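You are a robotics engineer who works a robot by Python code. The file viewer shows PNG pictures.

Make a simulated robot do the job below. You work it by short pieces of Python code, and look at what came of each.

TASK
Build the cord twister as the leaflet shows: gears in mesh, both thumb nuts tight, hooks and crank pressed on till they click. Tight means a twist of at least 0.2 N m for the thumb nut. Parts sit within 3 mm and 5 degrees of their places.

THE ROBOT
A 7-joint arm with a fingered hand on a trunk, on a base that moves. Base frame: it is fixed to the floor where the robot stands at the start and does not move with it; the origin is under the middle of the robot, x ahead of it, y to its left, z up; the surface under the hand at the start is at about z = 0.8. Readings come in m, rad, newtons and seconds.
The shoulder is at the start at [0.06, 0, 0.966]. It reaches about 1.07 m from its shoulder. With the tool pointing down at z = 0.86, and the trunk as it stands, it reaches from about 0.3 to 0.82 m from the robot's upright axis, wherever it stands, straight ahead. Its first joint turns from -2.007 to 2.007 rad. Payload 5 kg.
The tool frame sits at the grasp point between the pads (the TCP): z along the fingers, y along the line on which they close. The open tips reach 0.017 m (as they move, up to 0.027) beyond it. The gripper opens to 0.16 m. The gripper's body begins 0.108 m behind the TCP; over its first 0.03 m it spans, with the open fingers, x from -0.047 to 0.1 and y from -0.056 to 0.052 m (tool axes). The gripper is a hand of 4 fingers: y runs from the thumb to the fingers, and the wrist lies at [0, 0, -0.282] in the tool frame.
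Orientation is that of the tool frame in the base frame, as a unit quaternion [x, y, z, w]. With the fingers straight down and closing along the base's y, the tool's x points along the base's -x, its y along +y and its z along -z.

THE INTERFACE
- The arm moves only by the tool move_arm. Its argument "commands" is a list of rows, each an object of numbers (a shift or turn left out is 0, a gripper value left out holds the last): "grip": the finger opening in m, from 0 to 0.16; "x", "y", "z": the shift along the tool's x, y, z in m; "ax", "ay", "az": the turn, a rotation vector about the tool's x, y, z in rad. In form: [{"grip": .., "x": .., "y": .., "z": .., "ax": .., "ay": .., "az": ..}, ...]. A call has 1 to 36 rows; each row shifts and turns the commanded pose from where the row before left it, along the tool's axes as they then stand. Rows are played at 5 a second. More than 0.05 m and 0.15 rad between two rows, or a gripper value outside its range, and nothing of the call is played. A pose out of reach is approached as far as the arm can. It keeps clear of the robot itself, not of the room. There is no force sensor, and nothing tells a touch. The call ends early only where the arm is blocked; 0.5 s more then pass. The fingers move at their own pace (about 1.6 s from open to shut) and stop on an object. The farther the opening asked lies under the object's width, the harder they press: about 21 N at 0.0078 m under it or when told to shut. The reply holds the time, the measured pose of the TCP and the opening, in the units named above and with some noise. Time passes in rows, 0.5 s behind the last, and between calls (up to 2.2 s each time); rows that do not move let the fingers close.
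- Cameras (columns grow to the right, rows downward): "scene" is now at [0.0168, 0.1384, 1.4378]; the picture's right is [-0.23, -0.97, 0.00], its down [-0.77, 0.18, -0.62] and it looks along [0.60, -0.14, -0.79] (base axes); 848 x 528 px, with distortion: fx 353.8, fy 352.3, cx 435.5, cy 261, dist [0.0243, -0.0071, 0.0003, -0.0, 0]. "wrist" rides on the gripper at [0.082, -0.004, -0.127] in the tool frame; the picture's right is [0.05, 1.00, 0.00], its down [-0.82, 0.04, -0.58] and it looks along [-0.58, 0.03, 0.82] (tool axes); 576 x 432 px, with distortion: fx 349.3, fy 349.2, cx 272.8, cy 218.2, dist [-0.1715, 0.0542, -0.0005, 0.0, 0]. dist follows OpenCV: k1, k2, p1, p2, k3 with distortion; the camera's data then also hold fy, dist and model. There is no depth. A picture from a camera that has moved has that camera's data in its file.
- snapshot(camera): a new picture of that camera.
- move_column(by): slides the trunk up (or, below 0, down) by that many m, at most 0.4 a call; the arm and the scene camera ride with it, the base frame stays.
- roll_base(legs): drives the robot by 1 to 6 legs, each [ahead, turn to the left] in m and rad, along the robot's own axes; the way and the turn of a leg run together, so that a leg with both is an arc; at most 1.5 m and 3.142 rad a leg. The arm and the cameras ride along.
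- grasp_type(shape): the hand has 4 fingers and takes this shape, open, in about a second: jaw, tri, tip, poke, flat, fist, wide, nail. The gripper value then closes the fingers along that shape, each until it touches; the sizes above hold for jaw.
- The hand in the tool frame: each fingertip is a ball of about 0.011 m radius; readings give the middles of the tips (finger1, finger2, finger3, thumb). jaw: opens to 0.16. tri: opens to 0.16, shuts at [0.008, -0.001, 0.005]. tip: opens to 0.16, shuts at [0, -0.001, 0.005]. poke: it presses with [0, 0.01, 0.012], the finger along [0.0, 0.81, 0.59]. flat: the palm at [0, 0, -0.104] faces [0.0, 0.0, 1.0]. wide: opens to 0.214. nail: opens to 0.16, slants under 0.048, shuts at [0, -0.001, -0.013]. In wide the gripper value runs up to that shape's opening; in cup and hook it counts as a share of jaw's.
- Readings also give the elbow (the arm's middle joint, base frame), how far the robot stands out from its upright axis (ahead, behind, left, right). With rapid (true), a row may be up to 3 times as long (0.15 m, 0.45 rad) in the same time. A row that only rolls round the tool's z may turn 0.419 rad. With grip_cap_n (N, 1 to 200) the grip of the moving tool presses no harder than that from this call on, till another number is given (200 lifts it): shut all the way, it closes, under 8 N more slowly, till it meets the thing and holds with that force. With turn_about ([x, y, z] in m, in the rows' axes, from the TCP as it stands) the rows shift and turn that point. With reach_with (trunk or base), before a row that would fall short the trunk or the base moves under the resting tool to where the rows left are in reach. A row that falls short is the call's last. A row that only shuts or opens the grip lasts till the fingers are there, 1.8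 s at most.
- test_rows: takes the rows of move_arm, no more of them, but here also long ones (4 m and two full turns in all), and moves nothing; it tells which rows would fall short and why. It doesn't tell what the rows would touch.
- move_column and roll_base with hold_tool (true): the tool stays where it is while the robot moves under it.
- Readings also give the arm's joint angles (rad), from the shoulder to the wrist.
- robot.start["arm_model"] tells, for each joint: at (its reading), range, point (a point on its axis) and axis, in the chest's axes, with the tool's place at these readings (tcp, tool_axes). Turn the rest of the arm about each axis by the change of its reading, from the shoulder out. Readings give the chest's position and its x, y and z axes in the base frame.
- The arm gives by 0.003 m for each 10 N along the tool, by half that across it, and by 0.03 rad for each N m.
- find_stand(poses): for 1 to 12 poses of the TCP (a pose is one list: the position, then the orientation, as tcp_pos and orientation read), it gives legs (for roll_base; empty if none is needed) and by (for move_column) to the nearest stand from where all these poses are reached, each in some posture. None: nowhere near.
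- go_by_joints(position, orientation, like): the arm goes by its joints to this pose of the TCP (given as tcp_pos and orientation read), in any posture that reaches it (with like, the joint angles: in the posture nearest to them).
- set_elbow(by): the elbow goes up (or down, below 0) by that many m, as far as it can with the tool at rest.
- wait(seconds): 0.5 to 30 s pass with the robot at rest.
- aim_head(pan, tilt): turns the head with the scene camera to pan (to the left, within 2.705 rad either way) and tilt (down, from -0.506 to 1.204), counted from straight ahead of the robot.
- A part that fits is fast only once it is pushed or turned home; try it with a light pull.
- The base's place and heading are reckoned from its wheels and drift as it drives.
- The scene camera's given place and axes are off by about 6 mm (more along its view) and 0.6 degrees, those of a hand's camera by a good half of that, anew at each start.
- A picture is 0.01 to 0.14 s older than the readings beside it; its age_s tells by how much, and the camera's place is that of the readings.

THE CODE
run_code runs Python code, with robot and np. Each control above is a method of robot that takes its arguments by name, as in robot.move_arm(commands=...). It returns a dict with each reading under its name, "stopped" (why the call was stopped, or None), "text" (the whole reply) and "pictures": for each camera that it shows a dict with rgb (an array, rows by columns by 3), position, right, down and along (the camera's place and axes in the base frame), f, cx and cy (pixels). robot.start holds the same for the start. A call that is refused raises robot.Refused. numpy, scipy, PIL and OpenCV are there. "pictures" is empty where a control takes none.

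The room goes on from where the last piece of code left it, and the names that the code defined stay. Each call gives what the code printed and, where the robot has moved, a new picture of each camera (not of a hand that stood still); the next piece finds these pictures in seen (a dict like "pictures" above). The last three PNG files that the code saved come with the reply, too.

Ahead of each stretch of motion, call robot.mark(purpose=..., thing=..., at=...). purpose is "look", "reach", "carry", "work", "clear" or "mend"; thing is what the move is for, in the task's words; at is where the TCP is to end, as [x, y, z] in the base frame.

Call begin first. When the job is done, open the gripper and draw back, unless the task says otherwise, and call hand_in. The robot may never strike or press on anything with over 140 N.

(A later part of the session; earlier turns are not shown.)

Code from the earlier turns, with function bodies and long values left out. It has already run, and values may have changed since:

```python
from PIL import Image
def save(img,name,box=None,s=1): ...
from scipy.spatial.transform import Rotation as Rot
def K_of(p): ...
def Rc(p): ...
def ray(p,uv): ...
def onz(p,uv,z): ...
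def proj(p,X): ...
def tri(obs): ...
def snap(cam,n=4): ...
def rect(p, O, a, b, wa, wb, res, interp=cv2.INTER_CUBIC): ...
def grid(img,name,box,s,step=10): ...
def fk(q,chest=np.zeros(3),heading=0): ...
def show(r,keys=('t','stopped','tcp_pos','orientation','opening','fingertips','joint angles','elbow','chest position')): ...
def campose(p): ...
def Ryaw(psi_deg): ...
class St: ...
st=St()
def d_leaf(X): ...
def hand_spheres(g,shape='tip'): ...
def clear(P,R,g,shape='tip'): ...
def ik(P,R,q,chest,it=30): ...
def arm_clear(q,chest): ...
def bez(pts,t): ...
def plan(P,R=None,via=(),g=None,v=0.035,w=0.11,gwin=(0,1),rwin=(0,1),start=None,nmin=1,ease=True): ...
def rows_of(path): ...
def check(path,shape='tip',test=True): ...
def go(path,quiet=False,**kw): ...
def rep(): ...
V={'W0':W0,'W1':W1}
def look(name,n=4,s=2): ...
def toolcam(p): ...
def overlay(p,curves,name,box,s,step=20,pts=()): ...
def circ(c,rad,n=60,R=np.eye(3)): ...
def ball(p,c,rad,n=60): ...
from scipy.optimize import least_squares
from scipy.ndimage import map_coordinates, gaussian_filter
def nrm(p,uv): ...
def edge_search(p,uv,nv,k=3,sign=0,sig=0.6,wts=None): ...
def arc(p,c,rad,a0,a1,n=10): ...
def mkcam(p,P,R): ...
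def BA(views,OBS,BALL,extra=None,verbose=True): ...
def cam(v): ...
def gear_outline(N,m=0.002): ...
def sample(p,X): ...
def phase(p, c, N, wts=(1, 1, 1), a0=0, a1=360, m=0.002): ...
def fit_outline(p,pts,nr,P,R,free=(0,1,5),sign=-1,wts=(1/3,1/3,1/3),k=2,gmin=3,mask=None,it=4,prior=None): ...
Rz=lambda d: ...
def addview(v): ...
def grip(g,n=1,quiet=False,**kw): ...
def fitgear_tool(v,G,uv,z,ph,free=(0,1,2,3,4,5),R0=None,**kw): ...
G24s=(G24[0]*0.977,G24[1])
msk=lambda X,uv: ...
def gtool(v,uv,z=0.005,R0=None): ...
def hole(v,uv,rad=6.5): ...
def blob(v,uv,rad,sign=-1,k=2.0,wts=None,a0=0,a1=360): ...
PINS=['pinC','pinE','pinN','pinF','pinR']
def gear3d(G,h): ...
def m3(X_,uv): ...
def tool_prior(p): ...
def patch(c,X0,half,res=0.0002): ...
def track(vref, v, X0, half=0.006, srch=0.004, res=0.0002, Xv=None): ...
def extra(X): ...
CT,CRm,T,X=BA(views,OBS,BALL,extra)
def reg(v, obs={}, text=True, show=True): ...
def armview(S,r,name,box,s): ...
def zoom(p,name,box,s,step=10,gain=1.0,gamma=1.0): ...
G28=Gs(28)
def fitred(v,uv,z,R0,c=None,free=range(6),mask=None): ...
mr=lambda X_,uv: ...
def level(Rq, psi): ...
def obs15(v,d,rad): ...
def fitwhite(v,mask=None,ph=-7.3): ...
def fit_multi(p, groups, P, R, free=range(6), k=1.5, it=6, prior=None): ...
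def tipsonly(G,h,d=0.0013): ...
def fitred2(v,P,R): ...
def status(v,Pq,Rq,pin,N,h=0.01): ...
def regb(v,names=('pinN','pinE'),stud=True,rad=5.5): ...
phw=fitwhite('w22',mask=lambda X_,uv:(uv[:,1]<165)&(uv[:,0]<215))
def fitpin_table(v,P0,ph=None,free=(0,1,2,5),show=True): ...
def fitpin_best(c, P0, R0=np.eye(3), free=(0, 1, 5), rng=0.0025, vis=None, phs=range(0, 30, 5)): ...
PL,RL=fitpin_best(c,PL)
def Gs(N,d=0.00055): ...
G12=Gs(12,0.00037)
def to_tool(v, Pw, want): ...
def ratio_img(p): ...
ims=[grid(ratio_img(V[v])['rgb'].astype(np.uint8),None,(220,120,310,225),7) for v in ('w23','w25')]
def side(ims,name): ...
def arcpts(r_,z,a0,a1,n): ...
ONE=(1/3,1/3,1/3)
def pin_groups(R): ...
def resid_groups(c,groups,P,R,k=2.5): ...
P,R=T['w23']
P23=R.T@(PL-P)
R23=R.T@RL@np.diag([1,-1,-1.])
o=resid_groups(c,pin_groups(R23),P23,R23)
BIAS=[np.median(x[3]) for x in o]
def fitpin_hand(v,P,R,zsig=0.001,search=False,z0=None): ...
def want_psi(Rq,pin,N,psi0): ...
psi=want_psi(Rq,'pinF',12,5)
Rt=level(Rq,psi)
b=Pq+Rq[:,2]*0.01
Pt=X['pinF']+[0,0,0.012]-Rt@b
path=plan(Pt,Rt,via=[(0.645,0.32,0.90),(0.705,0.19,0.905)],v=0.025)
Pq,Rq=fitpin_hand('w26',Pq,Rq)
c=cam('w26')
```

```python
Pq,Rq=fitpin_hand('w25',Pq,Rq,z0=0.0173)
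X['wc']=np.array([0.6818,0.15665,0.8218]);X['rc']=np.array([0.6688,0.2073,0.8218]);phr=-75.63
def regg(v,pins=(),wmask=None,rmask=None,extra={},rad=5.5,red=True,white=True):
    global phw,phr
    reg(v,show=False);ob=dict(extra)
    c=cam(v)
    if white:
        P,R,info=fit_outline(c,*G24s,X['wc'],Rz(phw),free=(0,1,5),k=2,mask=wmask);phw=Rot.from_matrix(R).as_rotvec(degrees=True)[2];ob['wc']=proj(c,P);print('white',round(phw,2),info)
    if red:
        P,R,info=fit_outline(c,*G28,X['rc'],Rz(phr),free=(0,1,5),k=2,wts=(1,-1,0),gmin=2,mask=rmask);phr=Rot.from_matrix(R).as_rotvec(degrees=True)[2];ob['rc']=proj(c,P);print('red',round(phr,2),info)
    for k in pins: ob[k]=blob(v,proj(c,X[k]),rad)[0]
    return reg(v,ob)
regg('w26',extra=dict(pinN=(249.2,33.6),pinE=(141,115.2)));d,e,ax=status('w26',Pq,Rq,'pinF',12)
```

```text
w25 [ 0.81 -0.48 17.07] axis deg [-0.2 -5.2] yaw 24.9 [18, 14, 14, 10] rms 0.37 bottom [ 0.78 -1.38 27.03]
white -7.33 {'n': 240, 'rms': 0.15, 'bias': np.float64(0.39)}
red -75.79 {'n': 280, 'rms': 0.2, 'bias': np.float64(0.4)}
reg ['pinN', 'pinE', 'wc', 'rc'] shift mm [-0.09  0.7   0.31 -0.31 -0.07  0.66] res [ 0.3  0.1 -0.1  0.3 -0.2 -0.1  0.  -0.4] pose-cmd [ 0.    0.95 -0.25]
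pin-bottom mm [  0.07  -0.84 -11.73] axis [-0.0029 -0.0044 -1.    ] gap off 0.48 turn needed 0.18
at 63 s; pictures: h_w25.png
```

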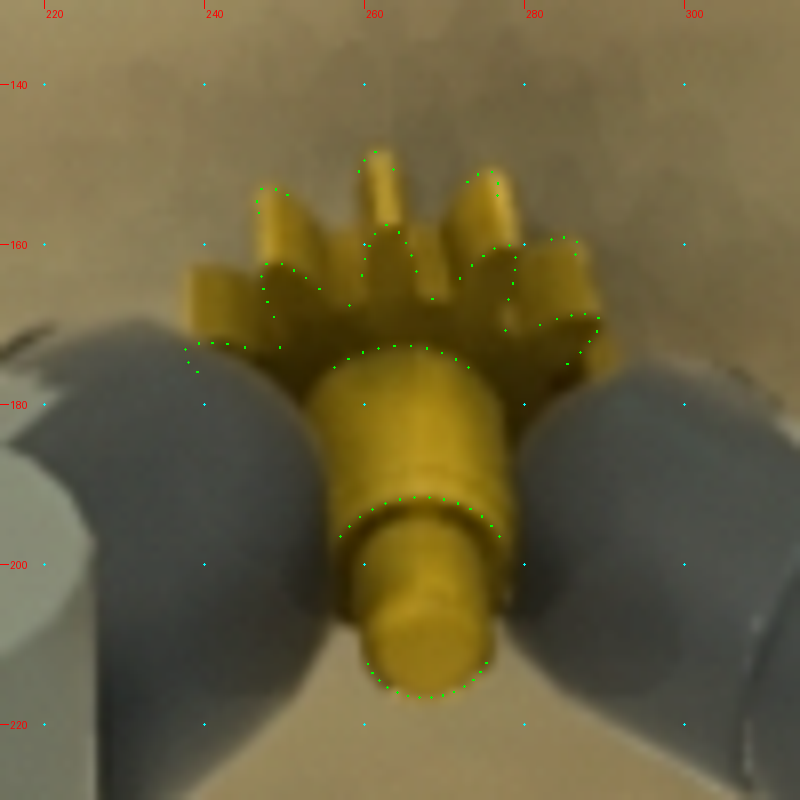

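```python
def lower(dxy,total,slow_from):
    P=st.P+[dxy[0],dxy[1],0];zs=[];z=0
    while z<total-1e-6:
        z=min(total,z+(0.003 if z+0.003<slow_from else 0.0017));zs.append(z)
    return go([(P+[0,0,-z],st.R,st.g) for z in zs])
lower(d,0.0160,0.008);print(st.r['fingertips']);p=look('w27',s=0)
Pq2,Rq2=fitpin_hand('w27',Pq,Rq)
regg('w27',pins=('pinN','pinE'),rad=6,wmask=lambda X_,uv:uv[:,1]<150,rmask=lambda X_,uv:uv[:,1]<150);status('w27',Pq,Rq,'pinF',12)
grid(p['rgb'],'a.png',(130,40,400,240),5,20)
```

```text
t 64.4 cmd [0.7089 0.1805 0.8421] err mm [ 0.6 -0.3  0.2] rot err [-0.0036  0.0038  0.0003] open 0.0054 q [-0.08, 0.93, 0.26, 1.281, -0.449, 1.11, -1.695] chest [0.0001, -0.0, 1.1148]
[[0.0298, 0.0939, 0.005], [0.0005, 0.0156, 0.0075], [-0.0304, 0.0943, 0.0038], [0.0003, -0.0152, 0.0041]]
w27 [ 0.41  0.35 16.84] axis deg [-1.7 -3. ] yaw 15.9 [15, 10, 13, 3] rms 0.48 bottom [ 0.1  -0.16 26.82]
white -7.58 {'n': 171, 'rms': 0.15, 'bias': np.float64(0.35)}
red -75.71 {'n': 204, 'rms': 0.23, 'bias': np.float64(0.36)}
reg ['wc', 'rc', 'pinN', 'pinE'] shift mm [-0.03 -0.01  0.18 -0.34 -0.07  1.54] res [ 0.3 -0.3  0.3 -0.4 -0.4  0.6 -0.2  0.2] pose-cmd [0.28 0.43 0.06]
pin-bottom mm [-0.28  0.52  3.95] axis [-0.0026 -0.0045 -1.    ] gap off 0.22 turn needed 0.69
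at 64 s; pictures: scene, wrist, h_w27.png, a.png
```

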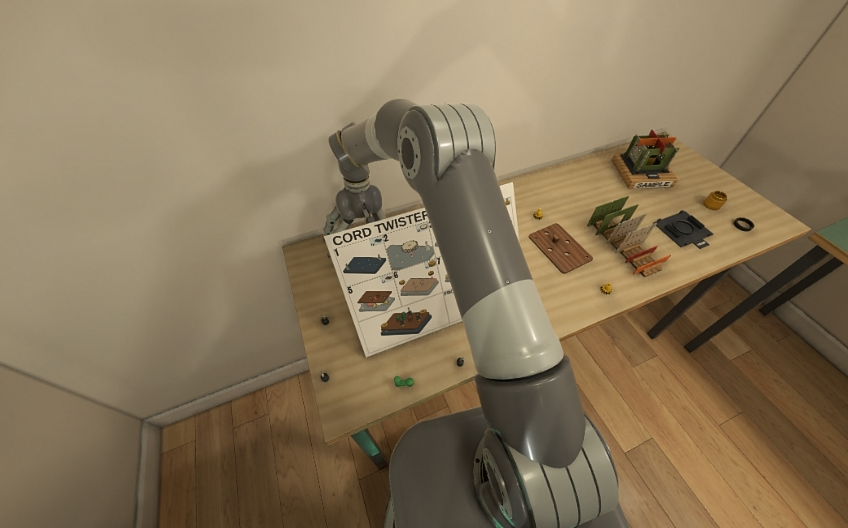

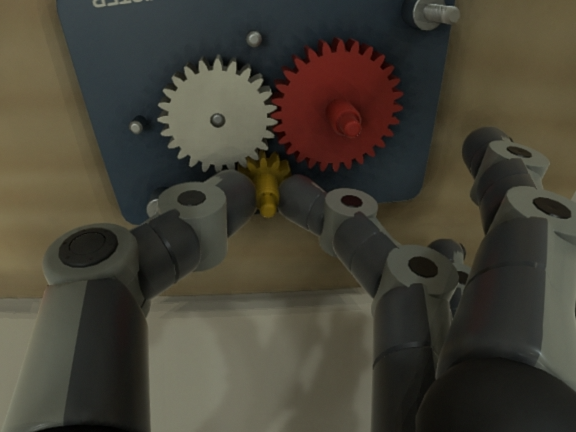

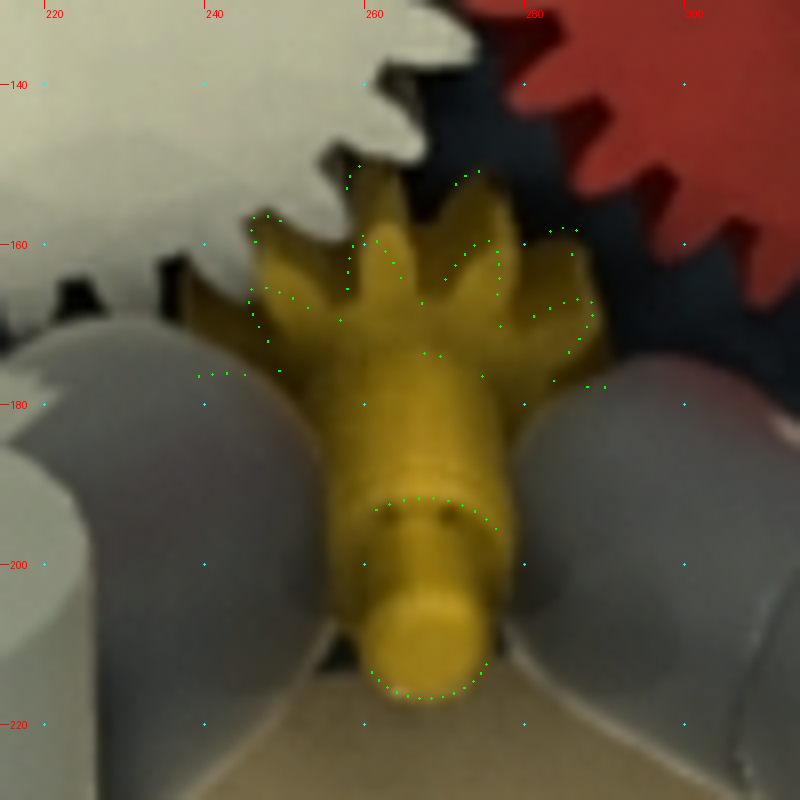

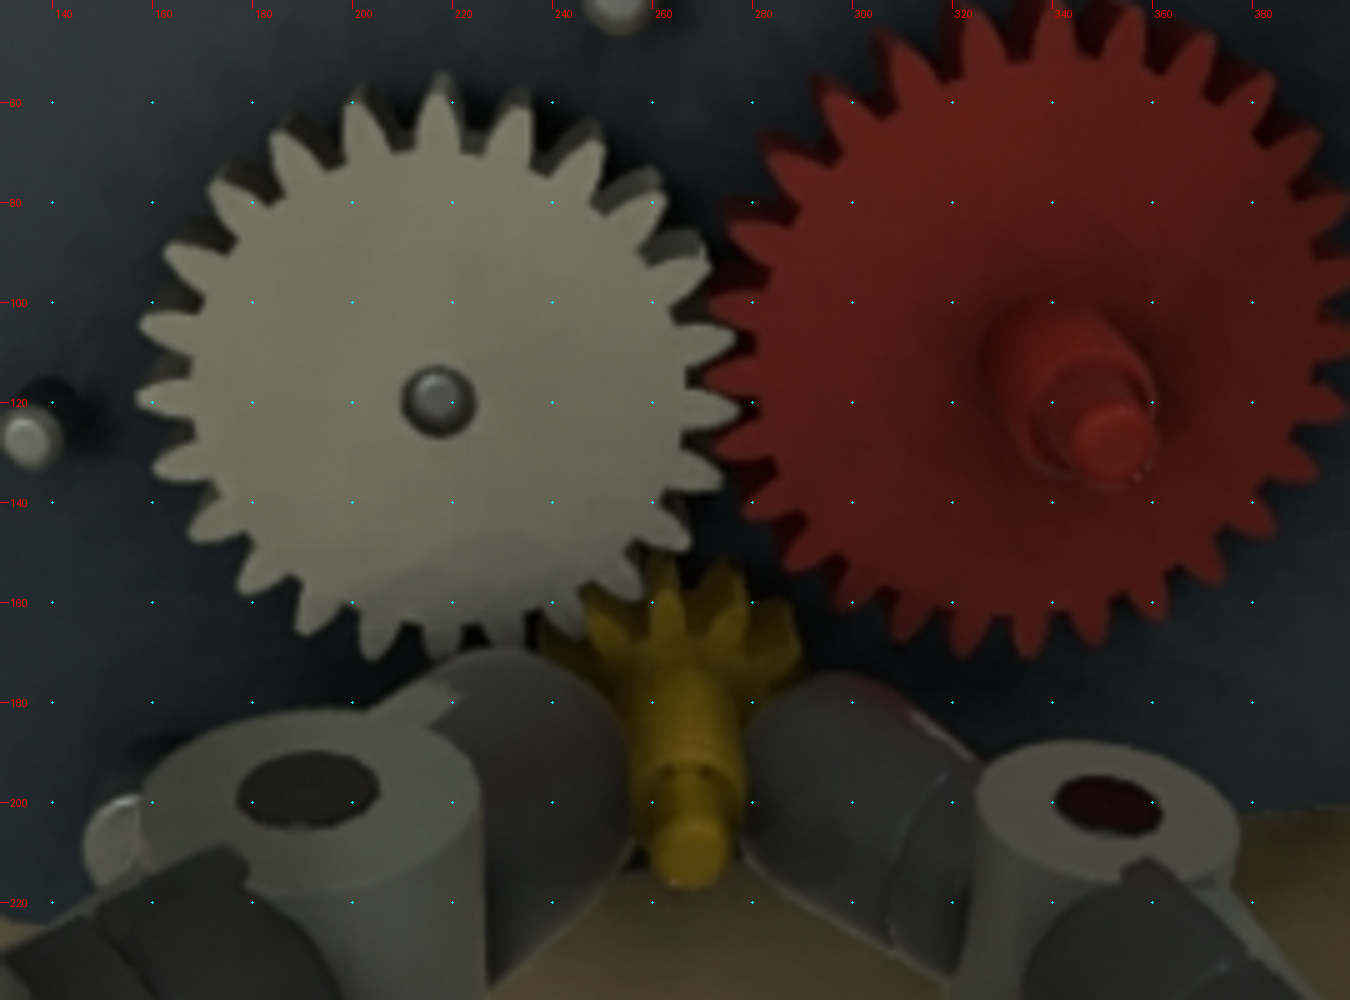

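```python
def release(dz,g,thing,up):
    P=st.P+[0,0,-dz]
    go([(st.P+[0,0,-dz/2],st.R,st.g),(P,st.R,st.g)],quiet=True)
    robot.mark(purpose='clear',thing=thing,at=[float(x) for x in up])
    go([(P,st.R,g)],grip_cap_n=200)
PR,RR=fitpin_best(cam('w2'),[0.7078,-0.3515,0.8085],rng=0.004)
release(0.0027,0.028,'yellow pinion',[0.709,0.175,0.885])
go(plan([0.710,0.172,0.885],Ryaw(5),via=[st.P+[0,0,0.03]],v=0.02));p=look('w28',s=0)
regg('w28',pins=('pinN','pinE'),rad=5);c=cam('w28')
Pf,Rf=fitpin_best(c,[*X['pinF'][:2],0.8218],free=(0,1,2,5),rng=0.001)
overlay(c,[G12[0]@Rf.T+Pf,circ(Pf+[0,0,0.0225],0.0025)],'a.png',(130,20,400,220),5)
path=plan([PR[0],PR[1]+0.0008,0.856],Ryaw(-15),via=[(0.715,-0.1,0.89),(0.712,-0.34,0.89)],v=0.045);check(path)
```

```text
pinion [ 0.7073 -0.3475  0.8085] [0.   0.   1.45] {'n': [93], 'rms': 0.23, 'bias': array([0.22])} 14.5
t 66.5 cmd [0.7089 0.1805 0.8394] err mm [1.5 0.9 1.2] rot err [-0.0035  0.0018  0.0002] open 0.0297 q [-0.08, 0.934, 0.26, 1.281, -0.449, 1.107, -1.693] chest [0.0001, -0.0, 1.1148]
t 67.9 cmd [0.71  0.172 0.885] err mm [ 1.2 -0.9 -0.3] rot err [-0.0001  0.002   0.0008] open 0.0294 q [-0.138, 0.864, 0.201, 1.267, -0.51, 1.21, -1.63] chest [0.0001, -0.0, 1.1148]
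white -4.85 {'n': 99, 'rms': 0.82, 'bias': np.float64(0.12)}
red -73.01 {'n': 277, 'rms': 0.24, 'bias': np.float64(0.29)}
reg ['wc', 'rc', 'pinN', 'pinE'] shift mm [ 0.14  0.35 -0.2   0.34 -0.05  0.87] res [-3.  -1.5  0.8 -0.1 -0.2  0.5  0.6  0.3] pose-cmd [ 0.89  0.19 -0.23]
pinion [0.7078 0.1817 0.8214] [ 0.    0.   21.16] {'n': [92], 'rms': 0.26, 'bias': array([0.21])} 14.9
rows 16 min clear leaf,wall,arm,-ikerr [ 0.0392  0.0531  0.092  -0.    ] q end [ 0.53  1.08  0.08  0.92 -0.46  1.36 -2.15] q7 range [-2.15 -1.63]
every row is in reach
fingertips at the last pose, as now bent (base frame): [[0.71, -0.219, 0.871], [0.714, -0.323, 0.85], [0.768, -0.235, 0.871], [0.7, -0.373, 0.852]]
at 68 s; pictures: scene, wrist, a.png
```

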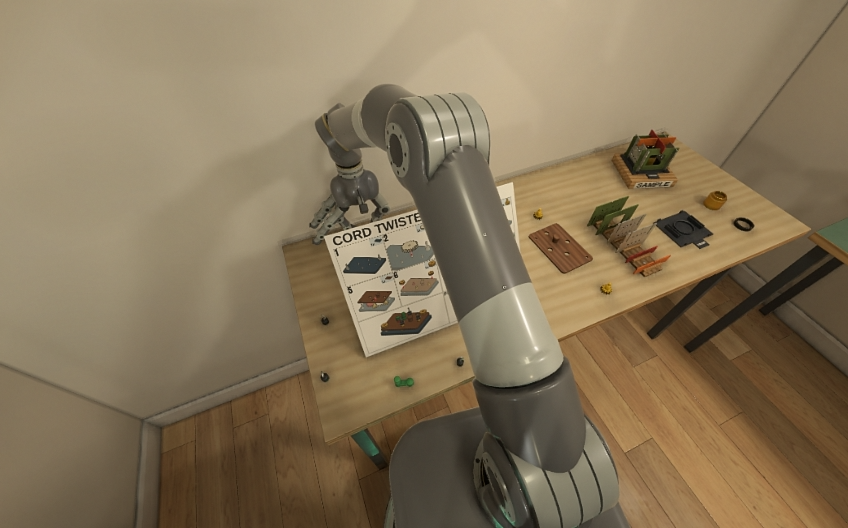

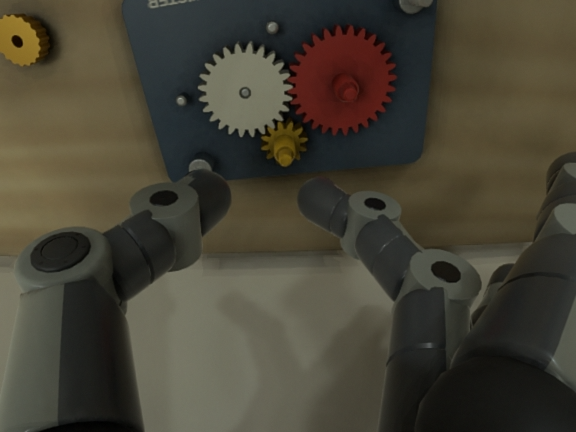

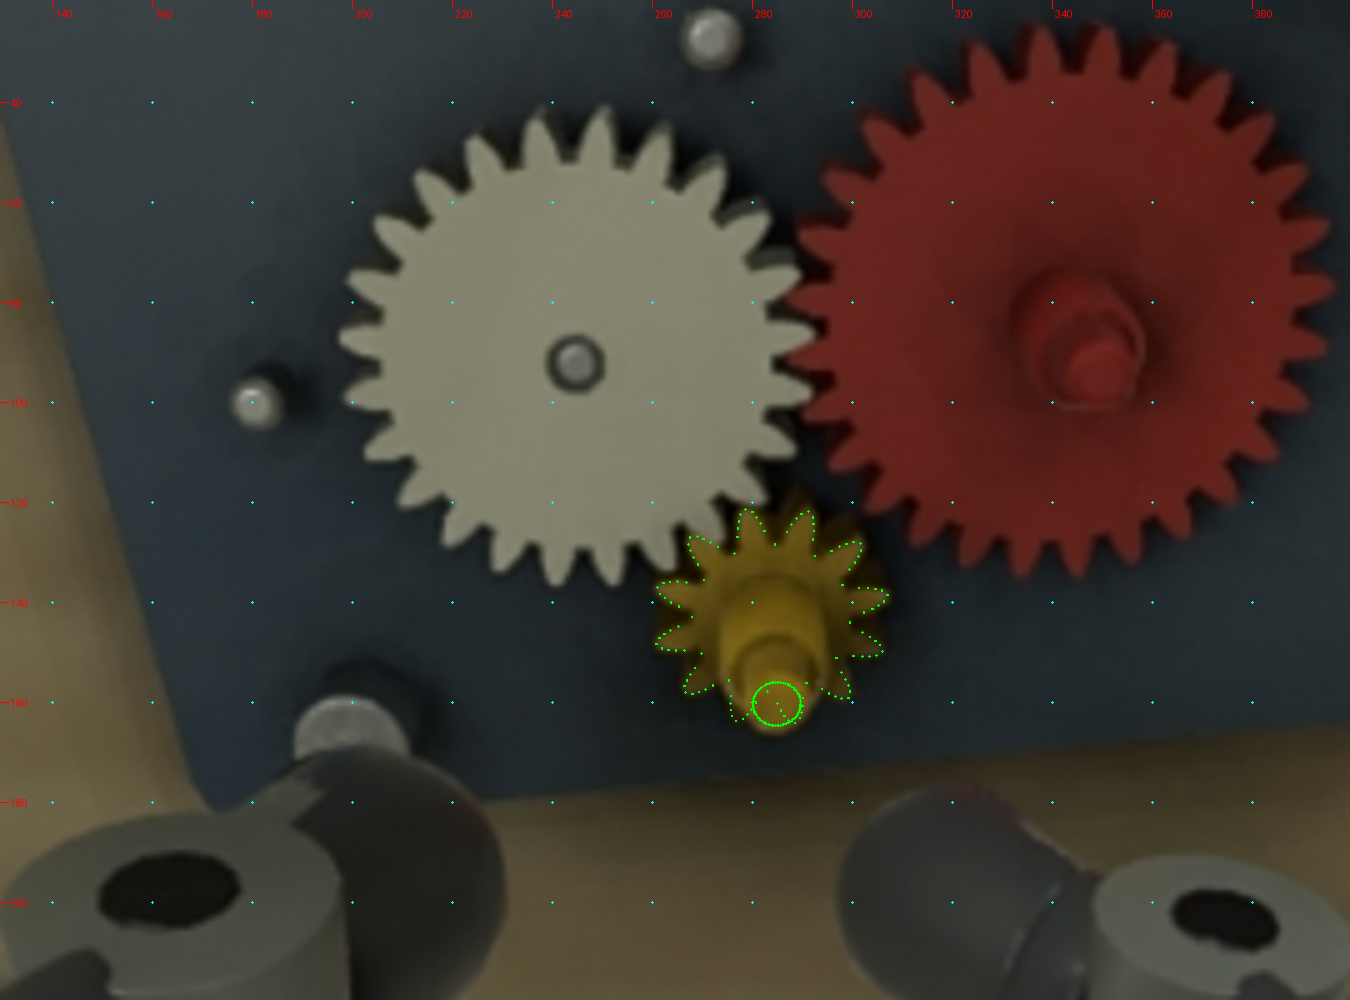

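```python
phw=phase(cam('w28'),X['wc'],24)[0];regg('w28',pins=('pinN','pinE'),rad=5)
robot.mark(purpose='reach',thing='yellow pinion',at=[float(PR[0]),float(PR[1]),0.826])
go(path);p=look('w29');addview('w29');c=cam('w29');print('pose-cmd',(T['w29'][0]-st.P)*1e3,st.r['fingertips'])
PR2,RR=fitpin_best(c,PR);P2,R2=fitpin_best(c,PR2,free=(0,1,2,5),rng=0.0005)
print(tri([(c,proj(c,PR2)),(cam('w2'),proj(cam('w2'),PR))]))
overlay(c,[G12[0]@RR.T+PR2,circ(PR2,0.006),circ(PR2+[0,0,0.014],0.006),circ(PR2+[0,0,0.0225],0.0025)],'a.png',(200,110,330,220),9)
```

```text
white 0.49 {'n': 240, 'rms': 0.16, 'bias': np.float64(0.28)}
red -73.01 {'n': 277, 'rms': 0.23, 'bias': np.float64(0.29)}
reg ['wc', 'rc', 'pinN', 'pinE'] shift mm [ 0.26  0.62  0.03  0.19 -0.04  1.46] res [ 0.   0.5  0.4 -0.4 -0.6  0.1  0.2 -0.1] pose-cmd [1.01 0.46 0.  ]
t 71.5 cmd [ 0.7073 -0.3467  0.856 ] err mm [-1.   0.7 -1.8] rot err [-0.     -0.     -0.0011] open 0.0294 q [0.525, 1.079, 0.077, 0.922, -0.454, 1.349, -2.147] chest [-0.0006, -0.0003, 1.1155]
pose-cmd [-0.3726  1.1099 -0.2256] [[0.0306, 0.1244, -0.015], [0.0, 0.0252, 0.0065], [-0.0305, 0.1241, -0.015], [-0.0002, -0.0279, 0.0043]]
pinion [ 0.7067 -0.3478  0.8085] [0.   0.   1.38] {'n': [93], 'rms': 0.19, 'bias': array([0.21])} 14.8
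pinion [ 0.7062 -0.3476  0.8095] [0.   0.   1.38] {'n': [93], 'rms': 0.19, 'bias': array([0.15])} 14.8
(array([ 0.7073, -0.348 ,  0.8077]), [array([-0.1,  0.4]), array([ 0. , -0.3])])
at 71 s; pictures: scene, wrist, w29.png, a.png
```

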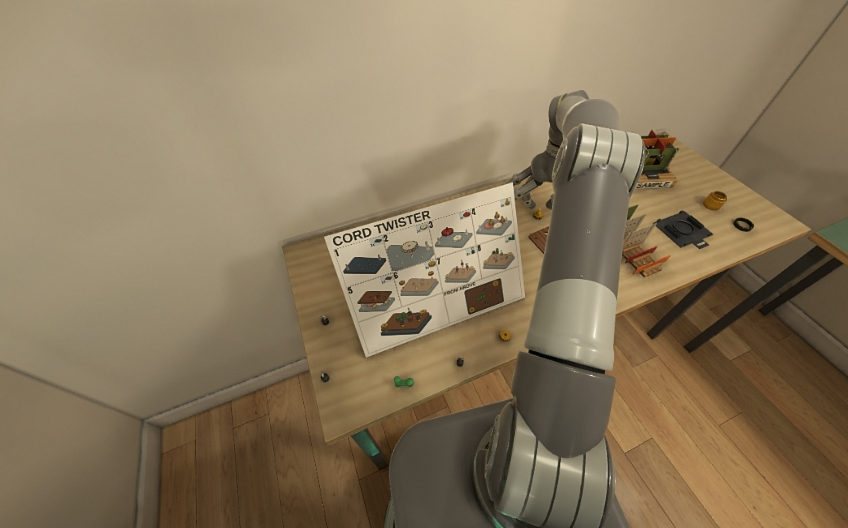

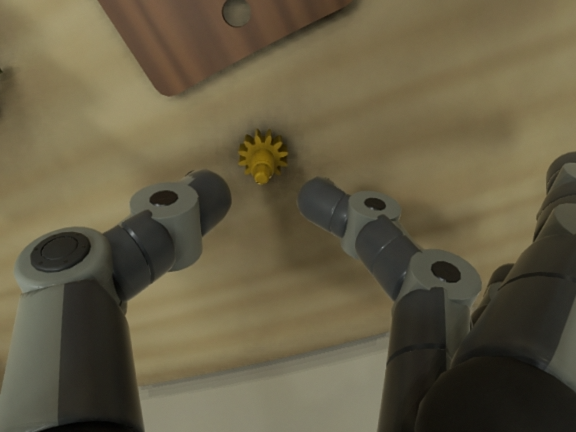

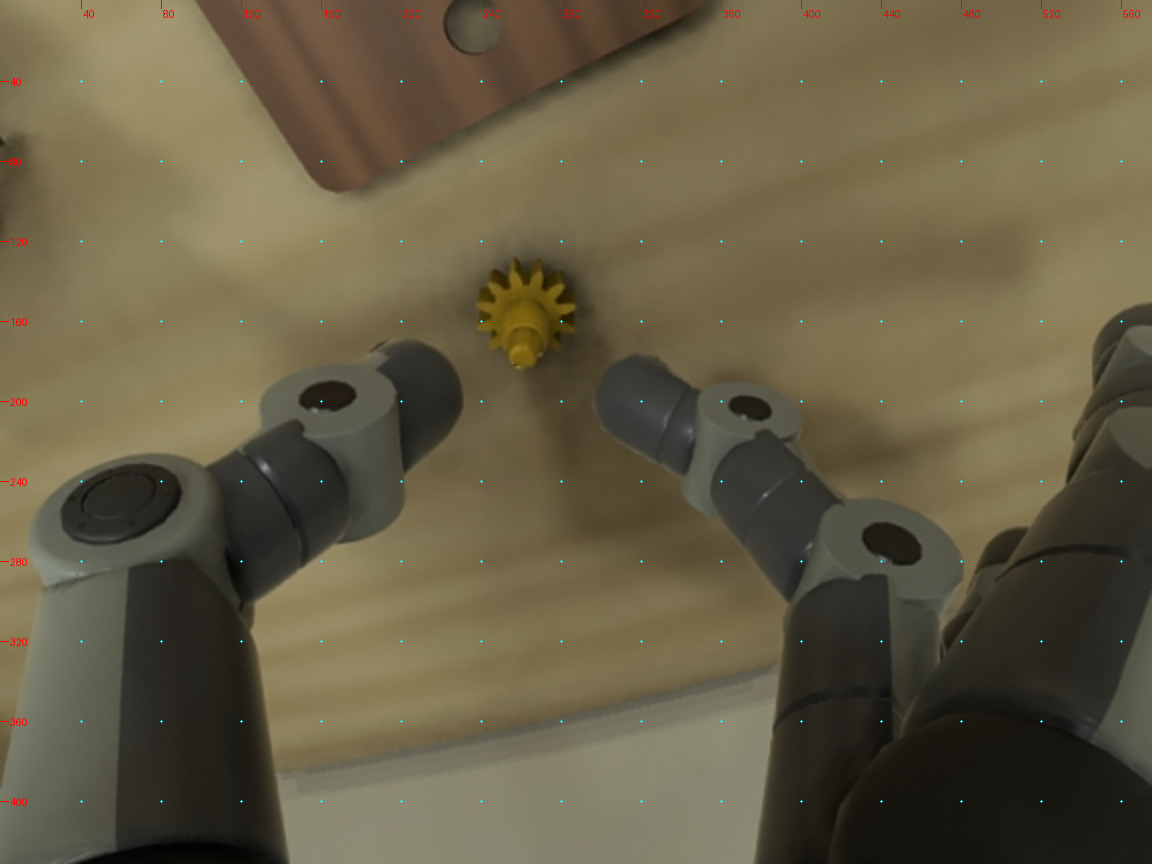

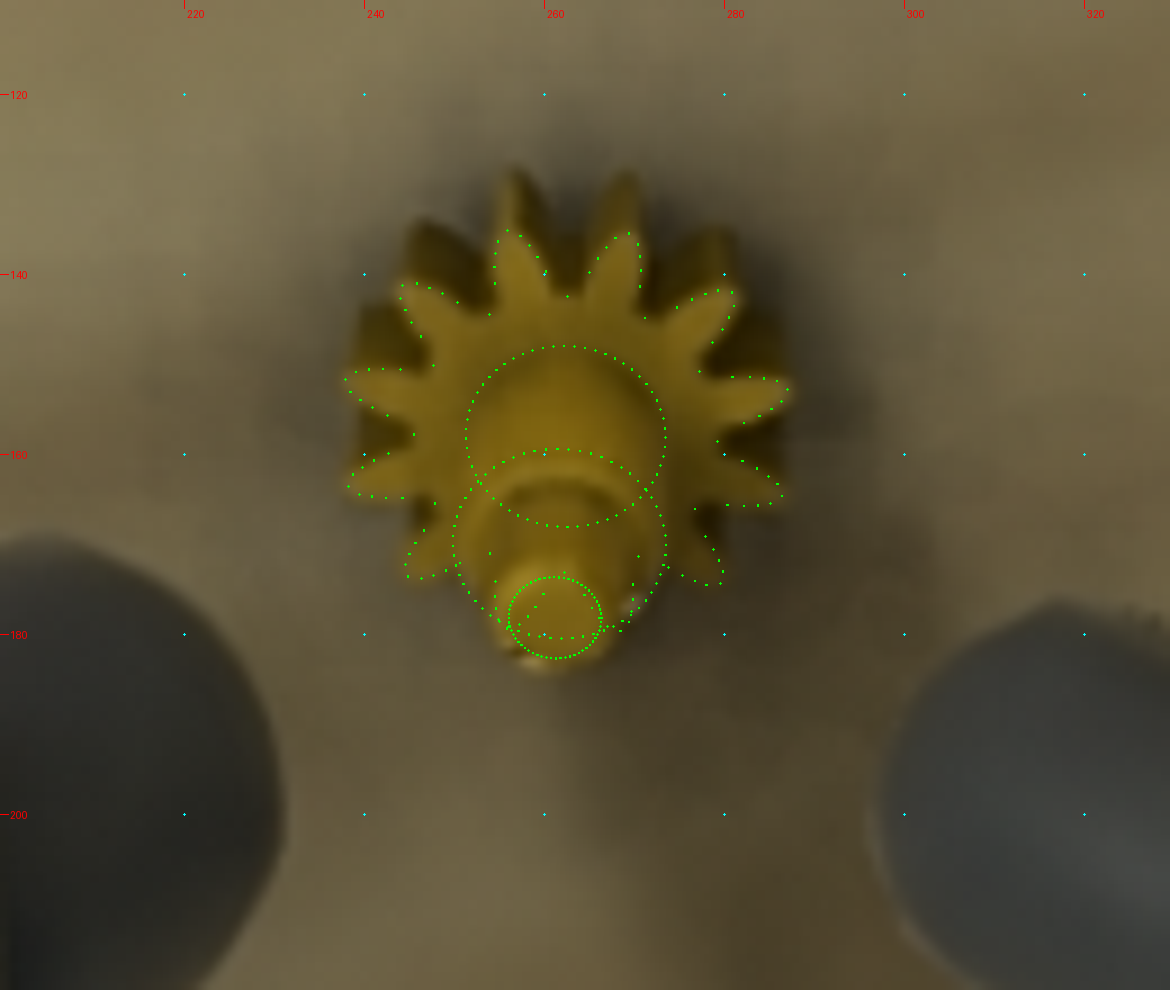

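```python
Pt=to_tool('w29',PR2,[-0.0002,-0.0005,0.0175]);print(Pt)
go(plan(Pt,v=0.012,g=0.022)+[(Pt,st.R,0.002)],grip_cap_n=10);print(st.r['fingertips'])
p=look('w30',s=0);Pq,Rq=fitpin_hand('w30',[0,-0.0005,0.0175],np.eye(3),search=True)
robot.mark(purpose='carry',thing='yellow pinion',at=[0.691,0.121,0.84])
go(plan(Pt+[0,0.003,0.03],v=0.012));print(st.r['fingertips'])
p=look('w31',s=0);Pq,Rq=fitpin_hand('w31',Pq,Rq)
```

```text
[ 0.707  -0.3484  0.8262]
t 73.6 cmd [ 0.707  -0.3484  0.8262] err mm [-0.5  0.2 -0.1] rot err [-0.0003 -0.002  -0.0011] open 0.0063 q [0.529, 1.121, 0.08, 0.918, -0.443, 1.302, -2.129] chest [-0.0005, -0.0004, 1.1155]
[[0.03, 0.1197, -0.0098], [0.0003, 0.0154, 0.0075], [-0.0304, 0.1194, -0.01], [0.0002, -0.016, 0.0043]]
w30 [ 0.78 -0.95 15.01] axis deg [ 0.1 -1.8] yaw 13.7 [19, 13, 13, 4] rms 0.79 bottom [ 0.8  -1.27 25.  ]
t 74.9 cmd [ 0.707  -0.3454  0.8562] err mm [-1.1 -1.1 -0.6] rot err [-0.0003 -0.002  -0.0011] open 0.0059 q [0.525, 1.077, 0.077, 0.923, -0.456, 1.347, -2.145] chest [-0.0003, -0.0006, 1.1155]
[[0.0302, 0.0999, 0.0041], [-0.0005, 0.0139, 0.0068], [-0.0302, 0.1016, 0.0028], [0.0002, -0.016, 0.0043]]
w31 [ 0.81 -0.69 14.94] axis deg [-1.1 -4.3] yaw 14.3 [19, 12, 14, 5] rms 0.36 bottom [ 0.62 -1.45 24.91]
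at 75 s; pictures: scene, wrist, h_w30.png, h_w31.png
```

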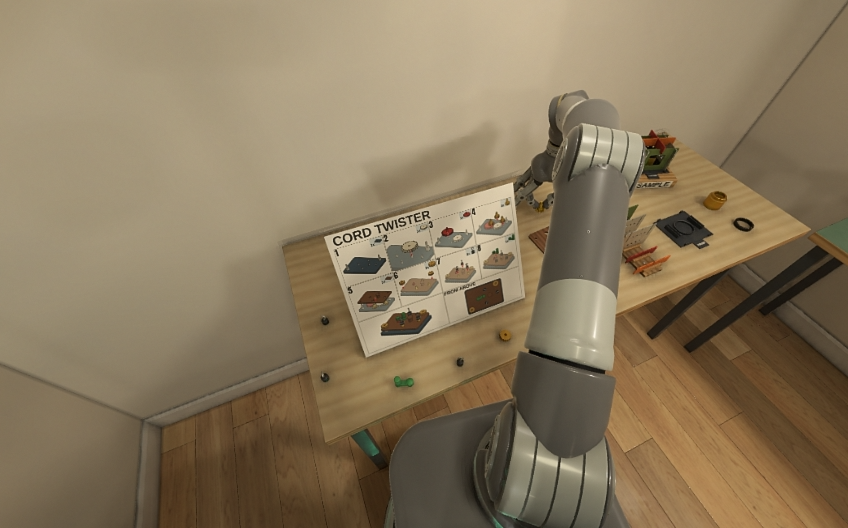

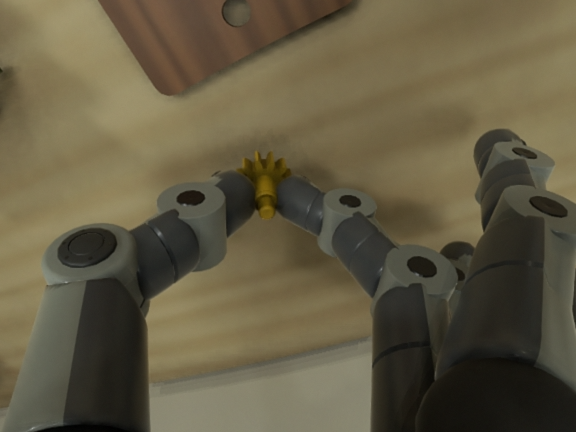

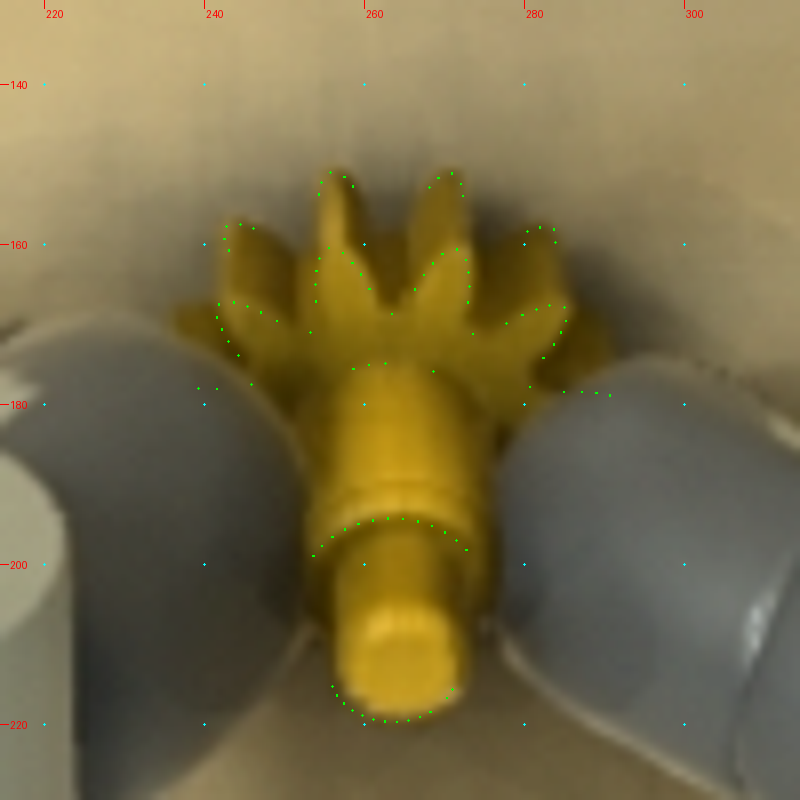

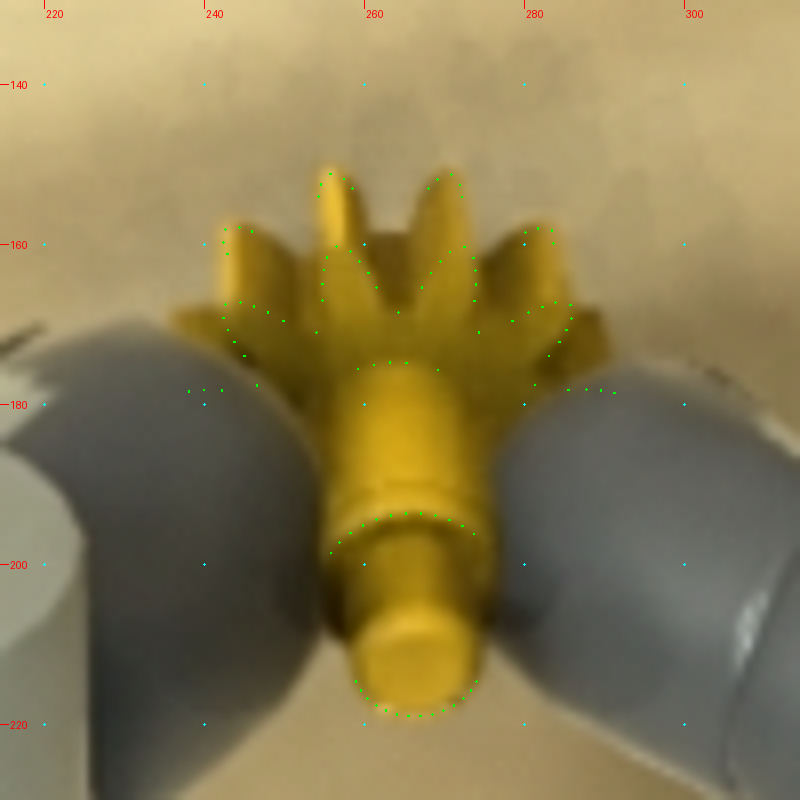

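```python
def depth_check(v,P,R,c=None):
    c=c or toolcam(V[v]);fl=np.abs((G12[1]*G12[0]).sum(1)/np.linalg.norm(G12[0],axis=1))<0.8
    gr=[(G12[0][fl],G12[1][fl],-1,(0.7,0.5,-0.7),lambda X_,uv:X_[:,0]>0.006),(G12[0][~fl],G12[1][~fl],-1,(0.7,0.5,-0.7),lambda X_,uv:X_[:,0]>0.006)]
    P2,R2,info,u=fit_multi(c,gr,P,R,free=(0,1,2,5),k=1.5);print(v,np.round(P2*1e3,2),info)
P,R=T['w29'];P29=R.T@(PR2-P);R29=R.T@RR@np.diag([1,-1,-1.]);print(P29*1e3);depth_check('w29',P29,R29)
Pa,Ra=fitpin_hand('w30',Pq,Rq);depth_check('w30',Pa,Ra);depth_check('w31',Pq,Rq)
c=toolcam(ratio_img(V['w29']));o=resid_groups(c,pin_groups(R29),P29,R29);print(BIAS,[(len(x[3]),np.round(np.median(x[3]),2),np.round(np.std(x[3]),2)) for x in o])
fitpin_hand('w29',P29,R29,zsig=0.01)
Pq,Rq=fitpin_hand('w31',Pq,Rq,zsig=0.0001,z0=0.0163)
```

```text
[-0.3158 -2.1483 47.274 ]
w29 [-0.01 -2.12 46.62] {'n': [32, 7], 'rms': 0.19, 'bias': array([0.2 , 0.23])}
w30 [ 1.06 -0.94 14.47] axis deg [-0.1 -1.8] yaw 13.7 [19, 13, 13, 4] rms 0.68 bottom [ 1.04 -1.26 24.46]
w30 [ 0.77 -0.89 15.92] {'n': [32, 5], 'rms': 0.18, 'bias': array([0.11, 0.2 ])}
w31 [ 0.51 -0.68 16.34] {'n': [25, 2], 'rms': 0.28, 'bias': array([0.25, 0.15])}
[np.float64(0.3000000000000025), np.float64(-0.29999999999999805), np.float64(-0.249999999999998), np.float64(2.220446049250313e-15)] [(20, np.float64(-0.15), np.float64(0.61)), (14, np.float64(-0.4), np.float64(0.68)), (14, np.float64(0.4), np.float64(0.87)), (7, np.float64(1.6), np.float64(1.98))]
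Traceback (most recent call last):
  File "code56", line 9, in <module>
    fitpin_hand('w29',P29,R29,zsig=0.01)
    ~~~~~~~~~~~^^^^^^^^^^^^^^^^^^^^^^^^^
  File "code49", line 40, in fitpin_hand
    so=least_squares(f,np.zeros(6),loss='soft_l1',f_scale=0.3,x_scale=[.001]*3+[.02]*3);P,R=ap(so.x)
  File "code49", line 39, in f
    P2,R2=ap(x);return np.concatenate([((proj(c,a@R2.T+P2)-e)*nv).sum(1)+b for (a,e,nv,s),b in zip(D,BIAS)]+[[(P2[2]-z0)/zsig]])
                                         ~~~~^^^^^^^^^^^^^
  File "code2", line 18, in proj
    uv=uv.reshape(-1,2)
       ^^^^^^^^^^
AttributeError: 'NoneType' object has no attribute 'reshape'
at 75 s; pictures: h_w30.png
```

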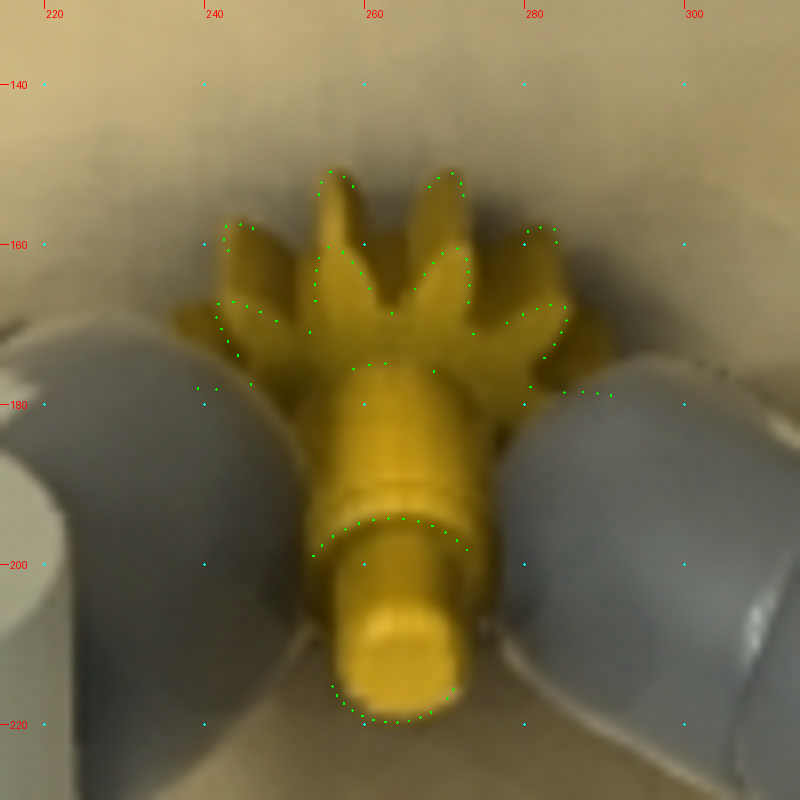

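```python
def Raxis(ax_deg,ay_deg,yaw):
    a=np.array([np.radians(ax_deg),np.radians(ay_deg),0]);a[2]=np.sqrt(1-a@a);v=np.cross([0,0,1],a)
    return Rot.from_rotvec(v/max(np.linalg.norm(v),1e-9)*np.arccos(a[2])).as_matrix()@Rz(yaw)
Pq=np.array([0.00035,-0.00068,0.0166]);Rq=Raxis(-0.4,-4.3,14.0)
psi=want_psi(Rq,'pinE',12,-22);Rt=level(Rq,psi);b=Pq+Rq[:,2]*0.01
Pt=X['pinE']+[0,-0.0006,0.012]-Rt@b;print(psi,Pt)
path=plan(Pt,Rt,via=[(0.72,-0.3,0.89),(0.70,0.10,0.905)],v=0.04);check(path,test=False)
go(path);p=look('w32')
```

```text
-17.959329833317952 [0.6914 0.1201 0.8576]
rows 16 min clear leaf,wall,arm,-ikerr [ 0.0388  0.0395  0.0847 -0.    ] q end [-0.06  0.81  0.15  1.45 -0.32  1.   -1.33] q7 range [-2.13 -1.33]
t 78.7 cmd [0.6914 0.1201 0.8576] err mm [ 0.4  0.2 -1.1] rot err [ 0.0031  0.0024 -0.0019] open 0.0058 q [-0.065, 0.81, 0.138, 1.454, -0.304, 1.0, -1.34] chest [-0.0004, -0.0004, 1.116]
at 79 s; pictures: scene, wrist, w32.png
```

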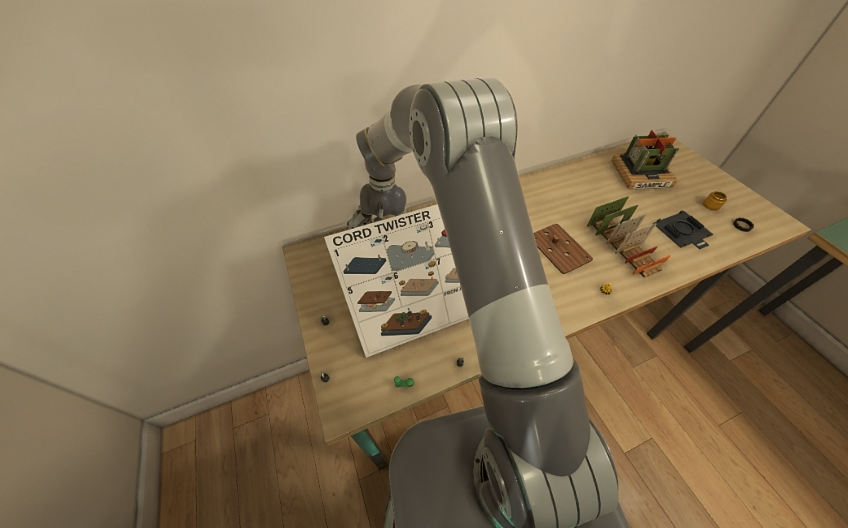

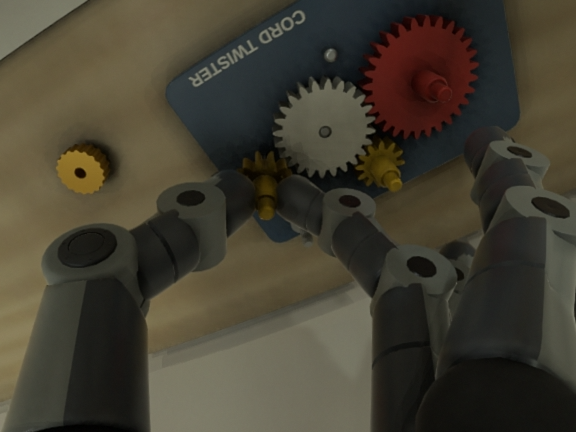

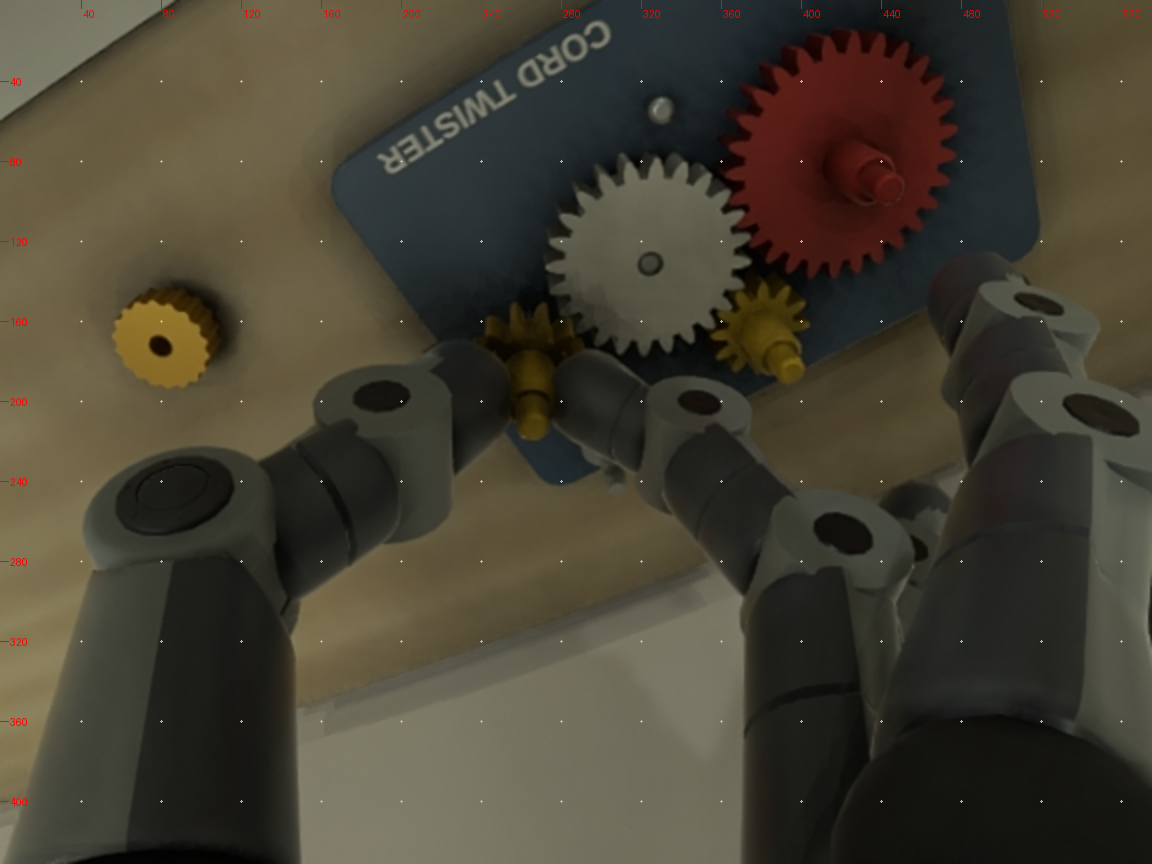

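```python
def pin_overlay(v,P,R,name='a.png',gain=2.2):
    q=toolcam(V[v]);q['rgb']=np.clip(q['rgb']*gain,0,255).astype(np.uint8)
    t=tipsonly(G12,0.010,0.0018)[0];a=-np.degrees(np.arctan2(R[1,0],R[0,0]))
    overlay(q,[G12[0][(G12[0]@R.T)[:,0]>0.004]@R.T+P,t[(t@R.T)[:,0]>0.006]@R.T+P,arcpts(0.0033,-0.0218,a+100,a+260,14)[0]@R.T+P,arcpts(0.0049,-0.015,a-60,a+60,14)[0]@R.T+P],name,(215,130,315,230),8)
pin_overlay('w32',Pq,Rq)
regg('w32',pins=('pinN',),rad=6,wmask=lambda X_,uv:uv[:,1]<150,rmask=lambda X_,uv:uv[:,0]>380);d,e,ax=status('w32',Pq,Rq,'pinE',12)
print(st.r['fingertips'])
```

```text
white 0.54 {'n': 152, 'rms': 0.17, 'bias': np.float64(0.34)}
red -72.94 {'n': 215, 'rms': 0.24, 'bias': np.float64(0.36)}
reg ['wc', 'rc', 'pinN', 't0', 't1', 't2'] shift mm [-0.28  0.56  0.25  0.2  -0.09  0.73] res [ 0.5  0.4  0.1 -0.4 -0.5  0.6 -0.1 -0.1 -0.  -0.1  0.2 -0.3] pose-cmd [ 0.3   0.7  -0.51]
pin-bottom mm [ -0.25  -0.15 -11.49] axis [-0.0016  0.002  -1.    ] gap off -6.63 turn needed -0.06
[[0.0301, 0.0948, 0.0043], [-0.0005, 0.0139, 0.0068], [-0.0296, 0.101, 0.0026], [0.0002, -0.016, 0.0043]]
at 79 s; pictures: a.png
```

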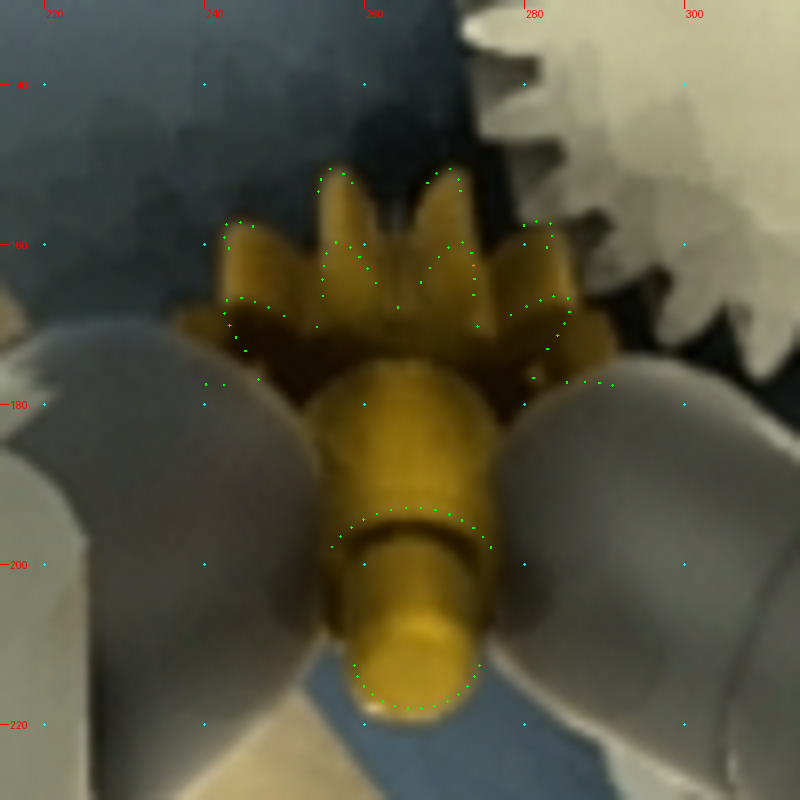

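```python
lower(d,0.0160,0.008);print(st.r['fingertips']);p=look('w33',s=0)
pin_overlay('w33',Pq,Rq,'b.png')
regg('w33',pins=('pinN',),rad=6.5,wmask=lambda X_,uv:uv[:,1]<150,rmask=lambda X_,uv:uv[:,0]>400);status('w33',Pq,Rq,'pinE',12)
grid(p['rgb'],'a.png',(180,40,480,240),4.5,20)
```

```text
t 80.5 cmd [0.6912 0.12   0.8416] err mm [-0.4 -0.7  0.4] rot err [0.0031 0.0024 0.    ] open 0.0058 q [-0.065, 0.834, 0.138, 1.454, -0.298, 0.97, -1.332] chest [-0.0004, -0.0003, 1.116]
[[0.0301, 0.0948, 0.0043], [-0.0005, 0.0139, 0.0068], [-0.0296, 0.101, 0.0026], [0.0002, -0.016, 0.0043]]
white 0.86 {'n': 130, 'rms': 0.16, 'bias': np.float64(0.33)}
red -72.93 {'n': 202, 'rms': 0.27, 'bias': np.float64(0.33)}
reg ['wc', 'rc', 'pinN', 't0', 't1', 't2'] shift mm [ 0.29  0.53  0.12  0.09 -0.18  0.5 ] res [ 0.3  0.3  0.  -0.4 -0.2  0.5 -0.2  0.  -0.  -0.1  0.2 -0.3] pose-cmd [0.69 0.67 0.04]
pin-bottom mm [-0.39  0.02  3.96] axis [-0.0019  0.0022 -1.    ] gap off -6.31 turn needed -0.75
at 81 s; pictures: scene, wrist, b.png, a.png
```

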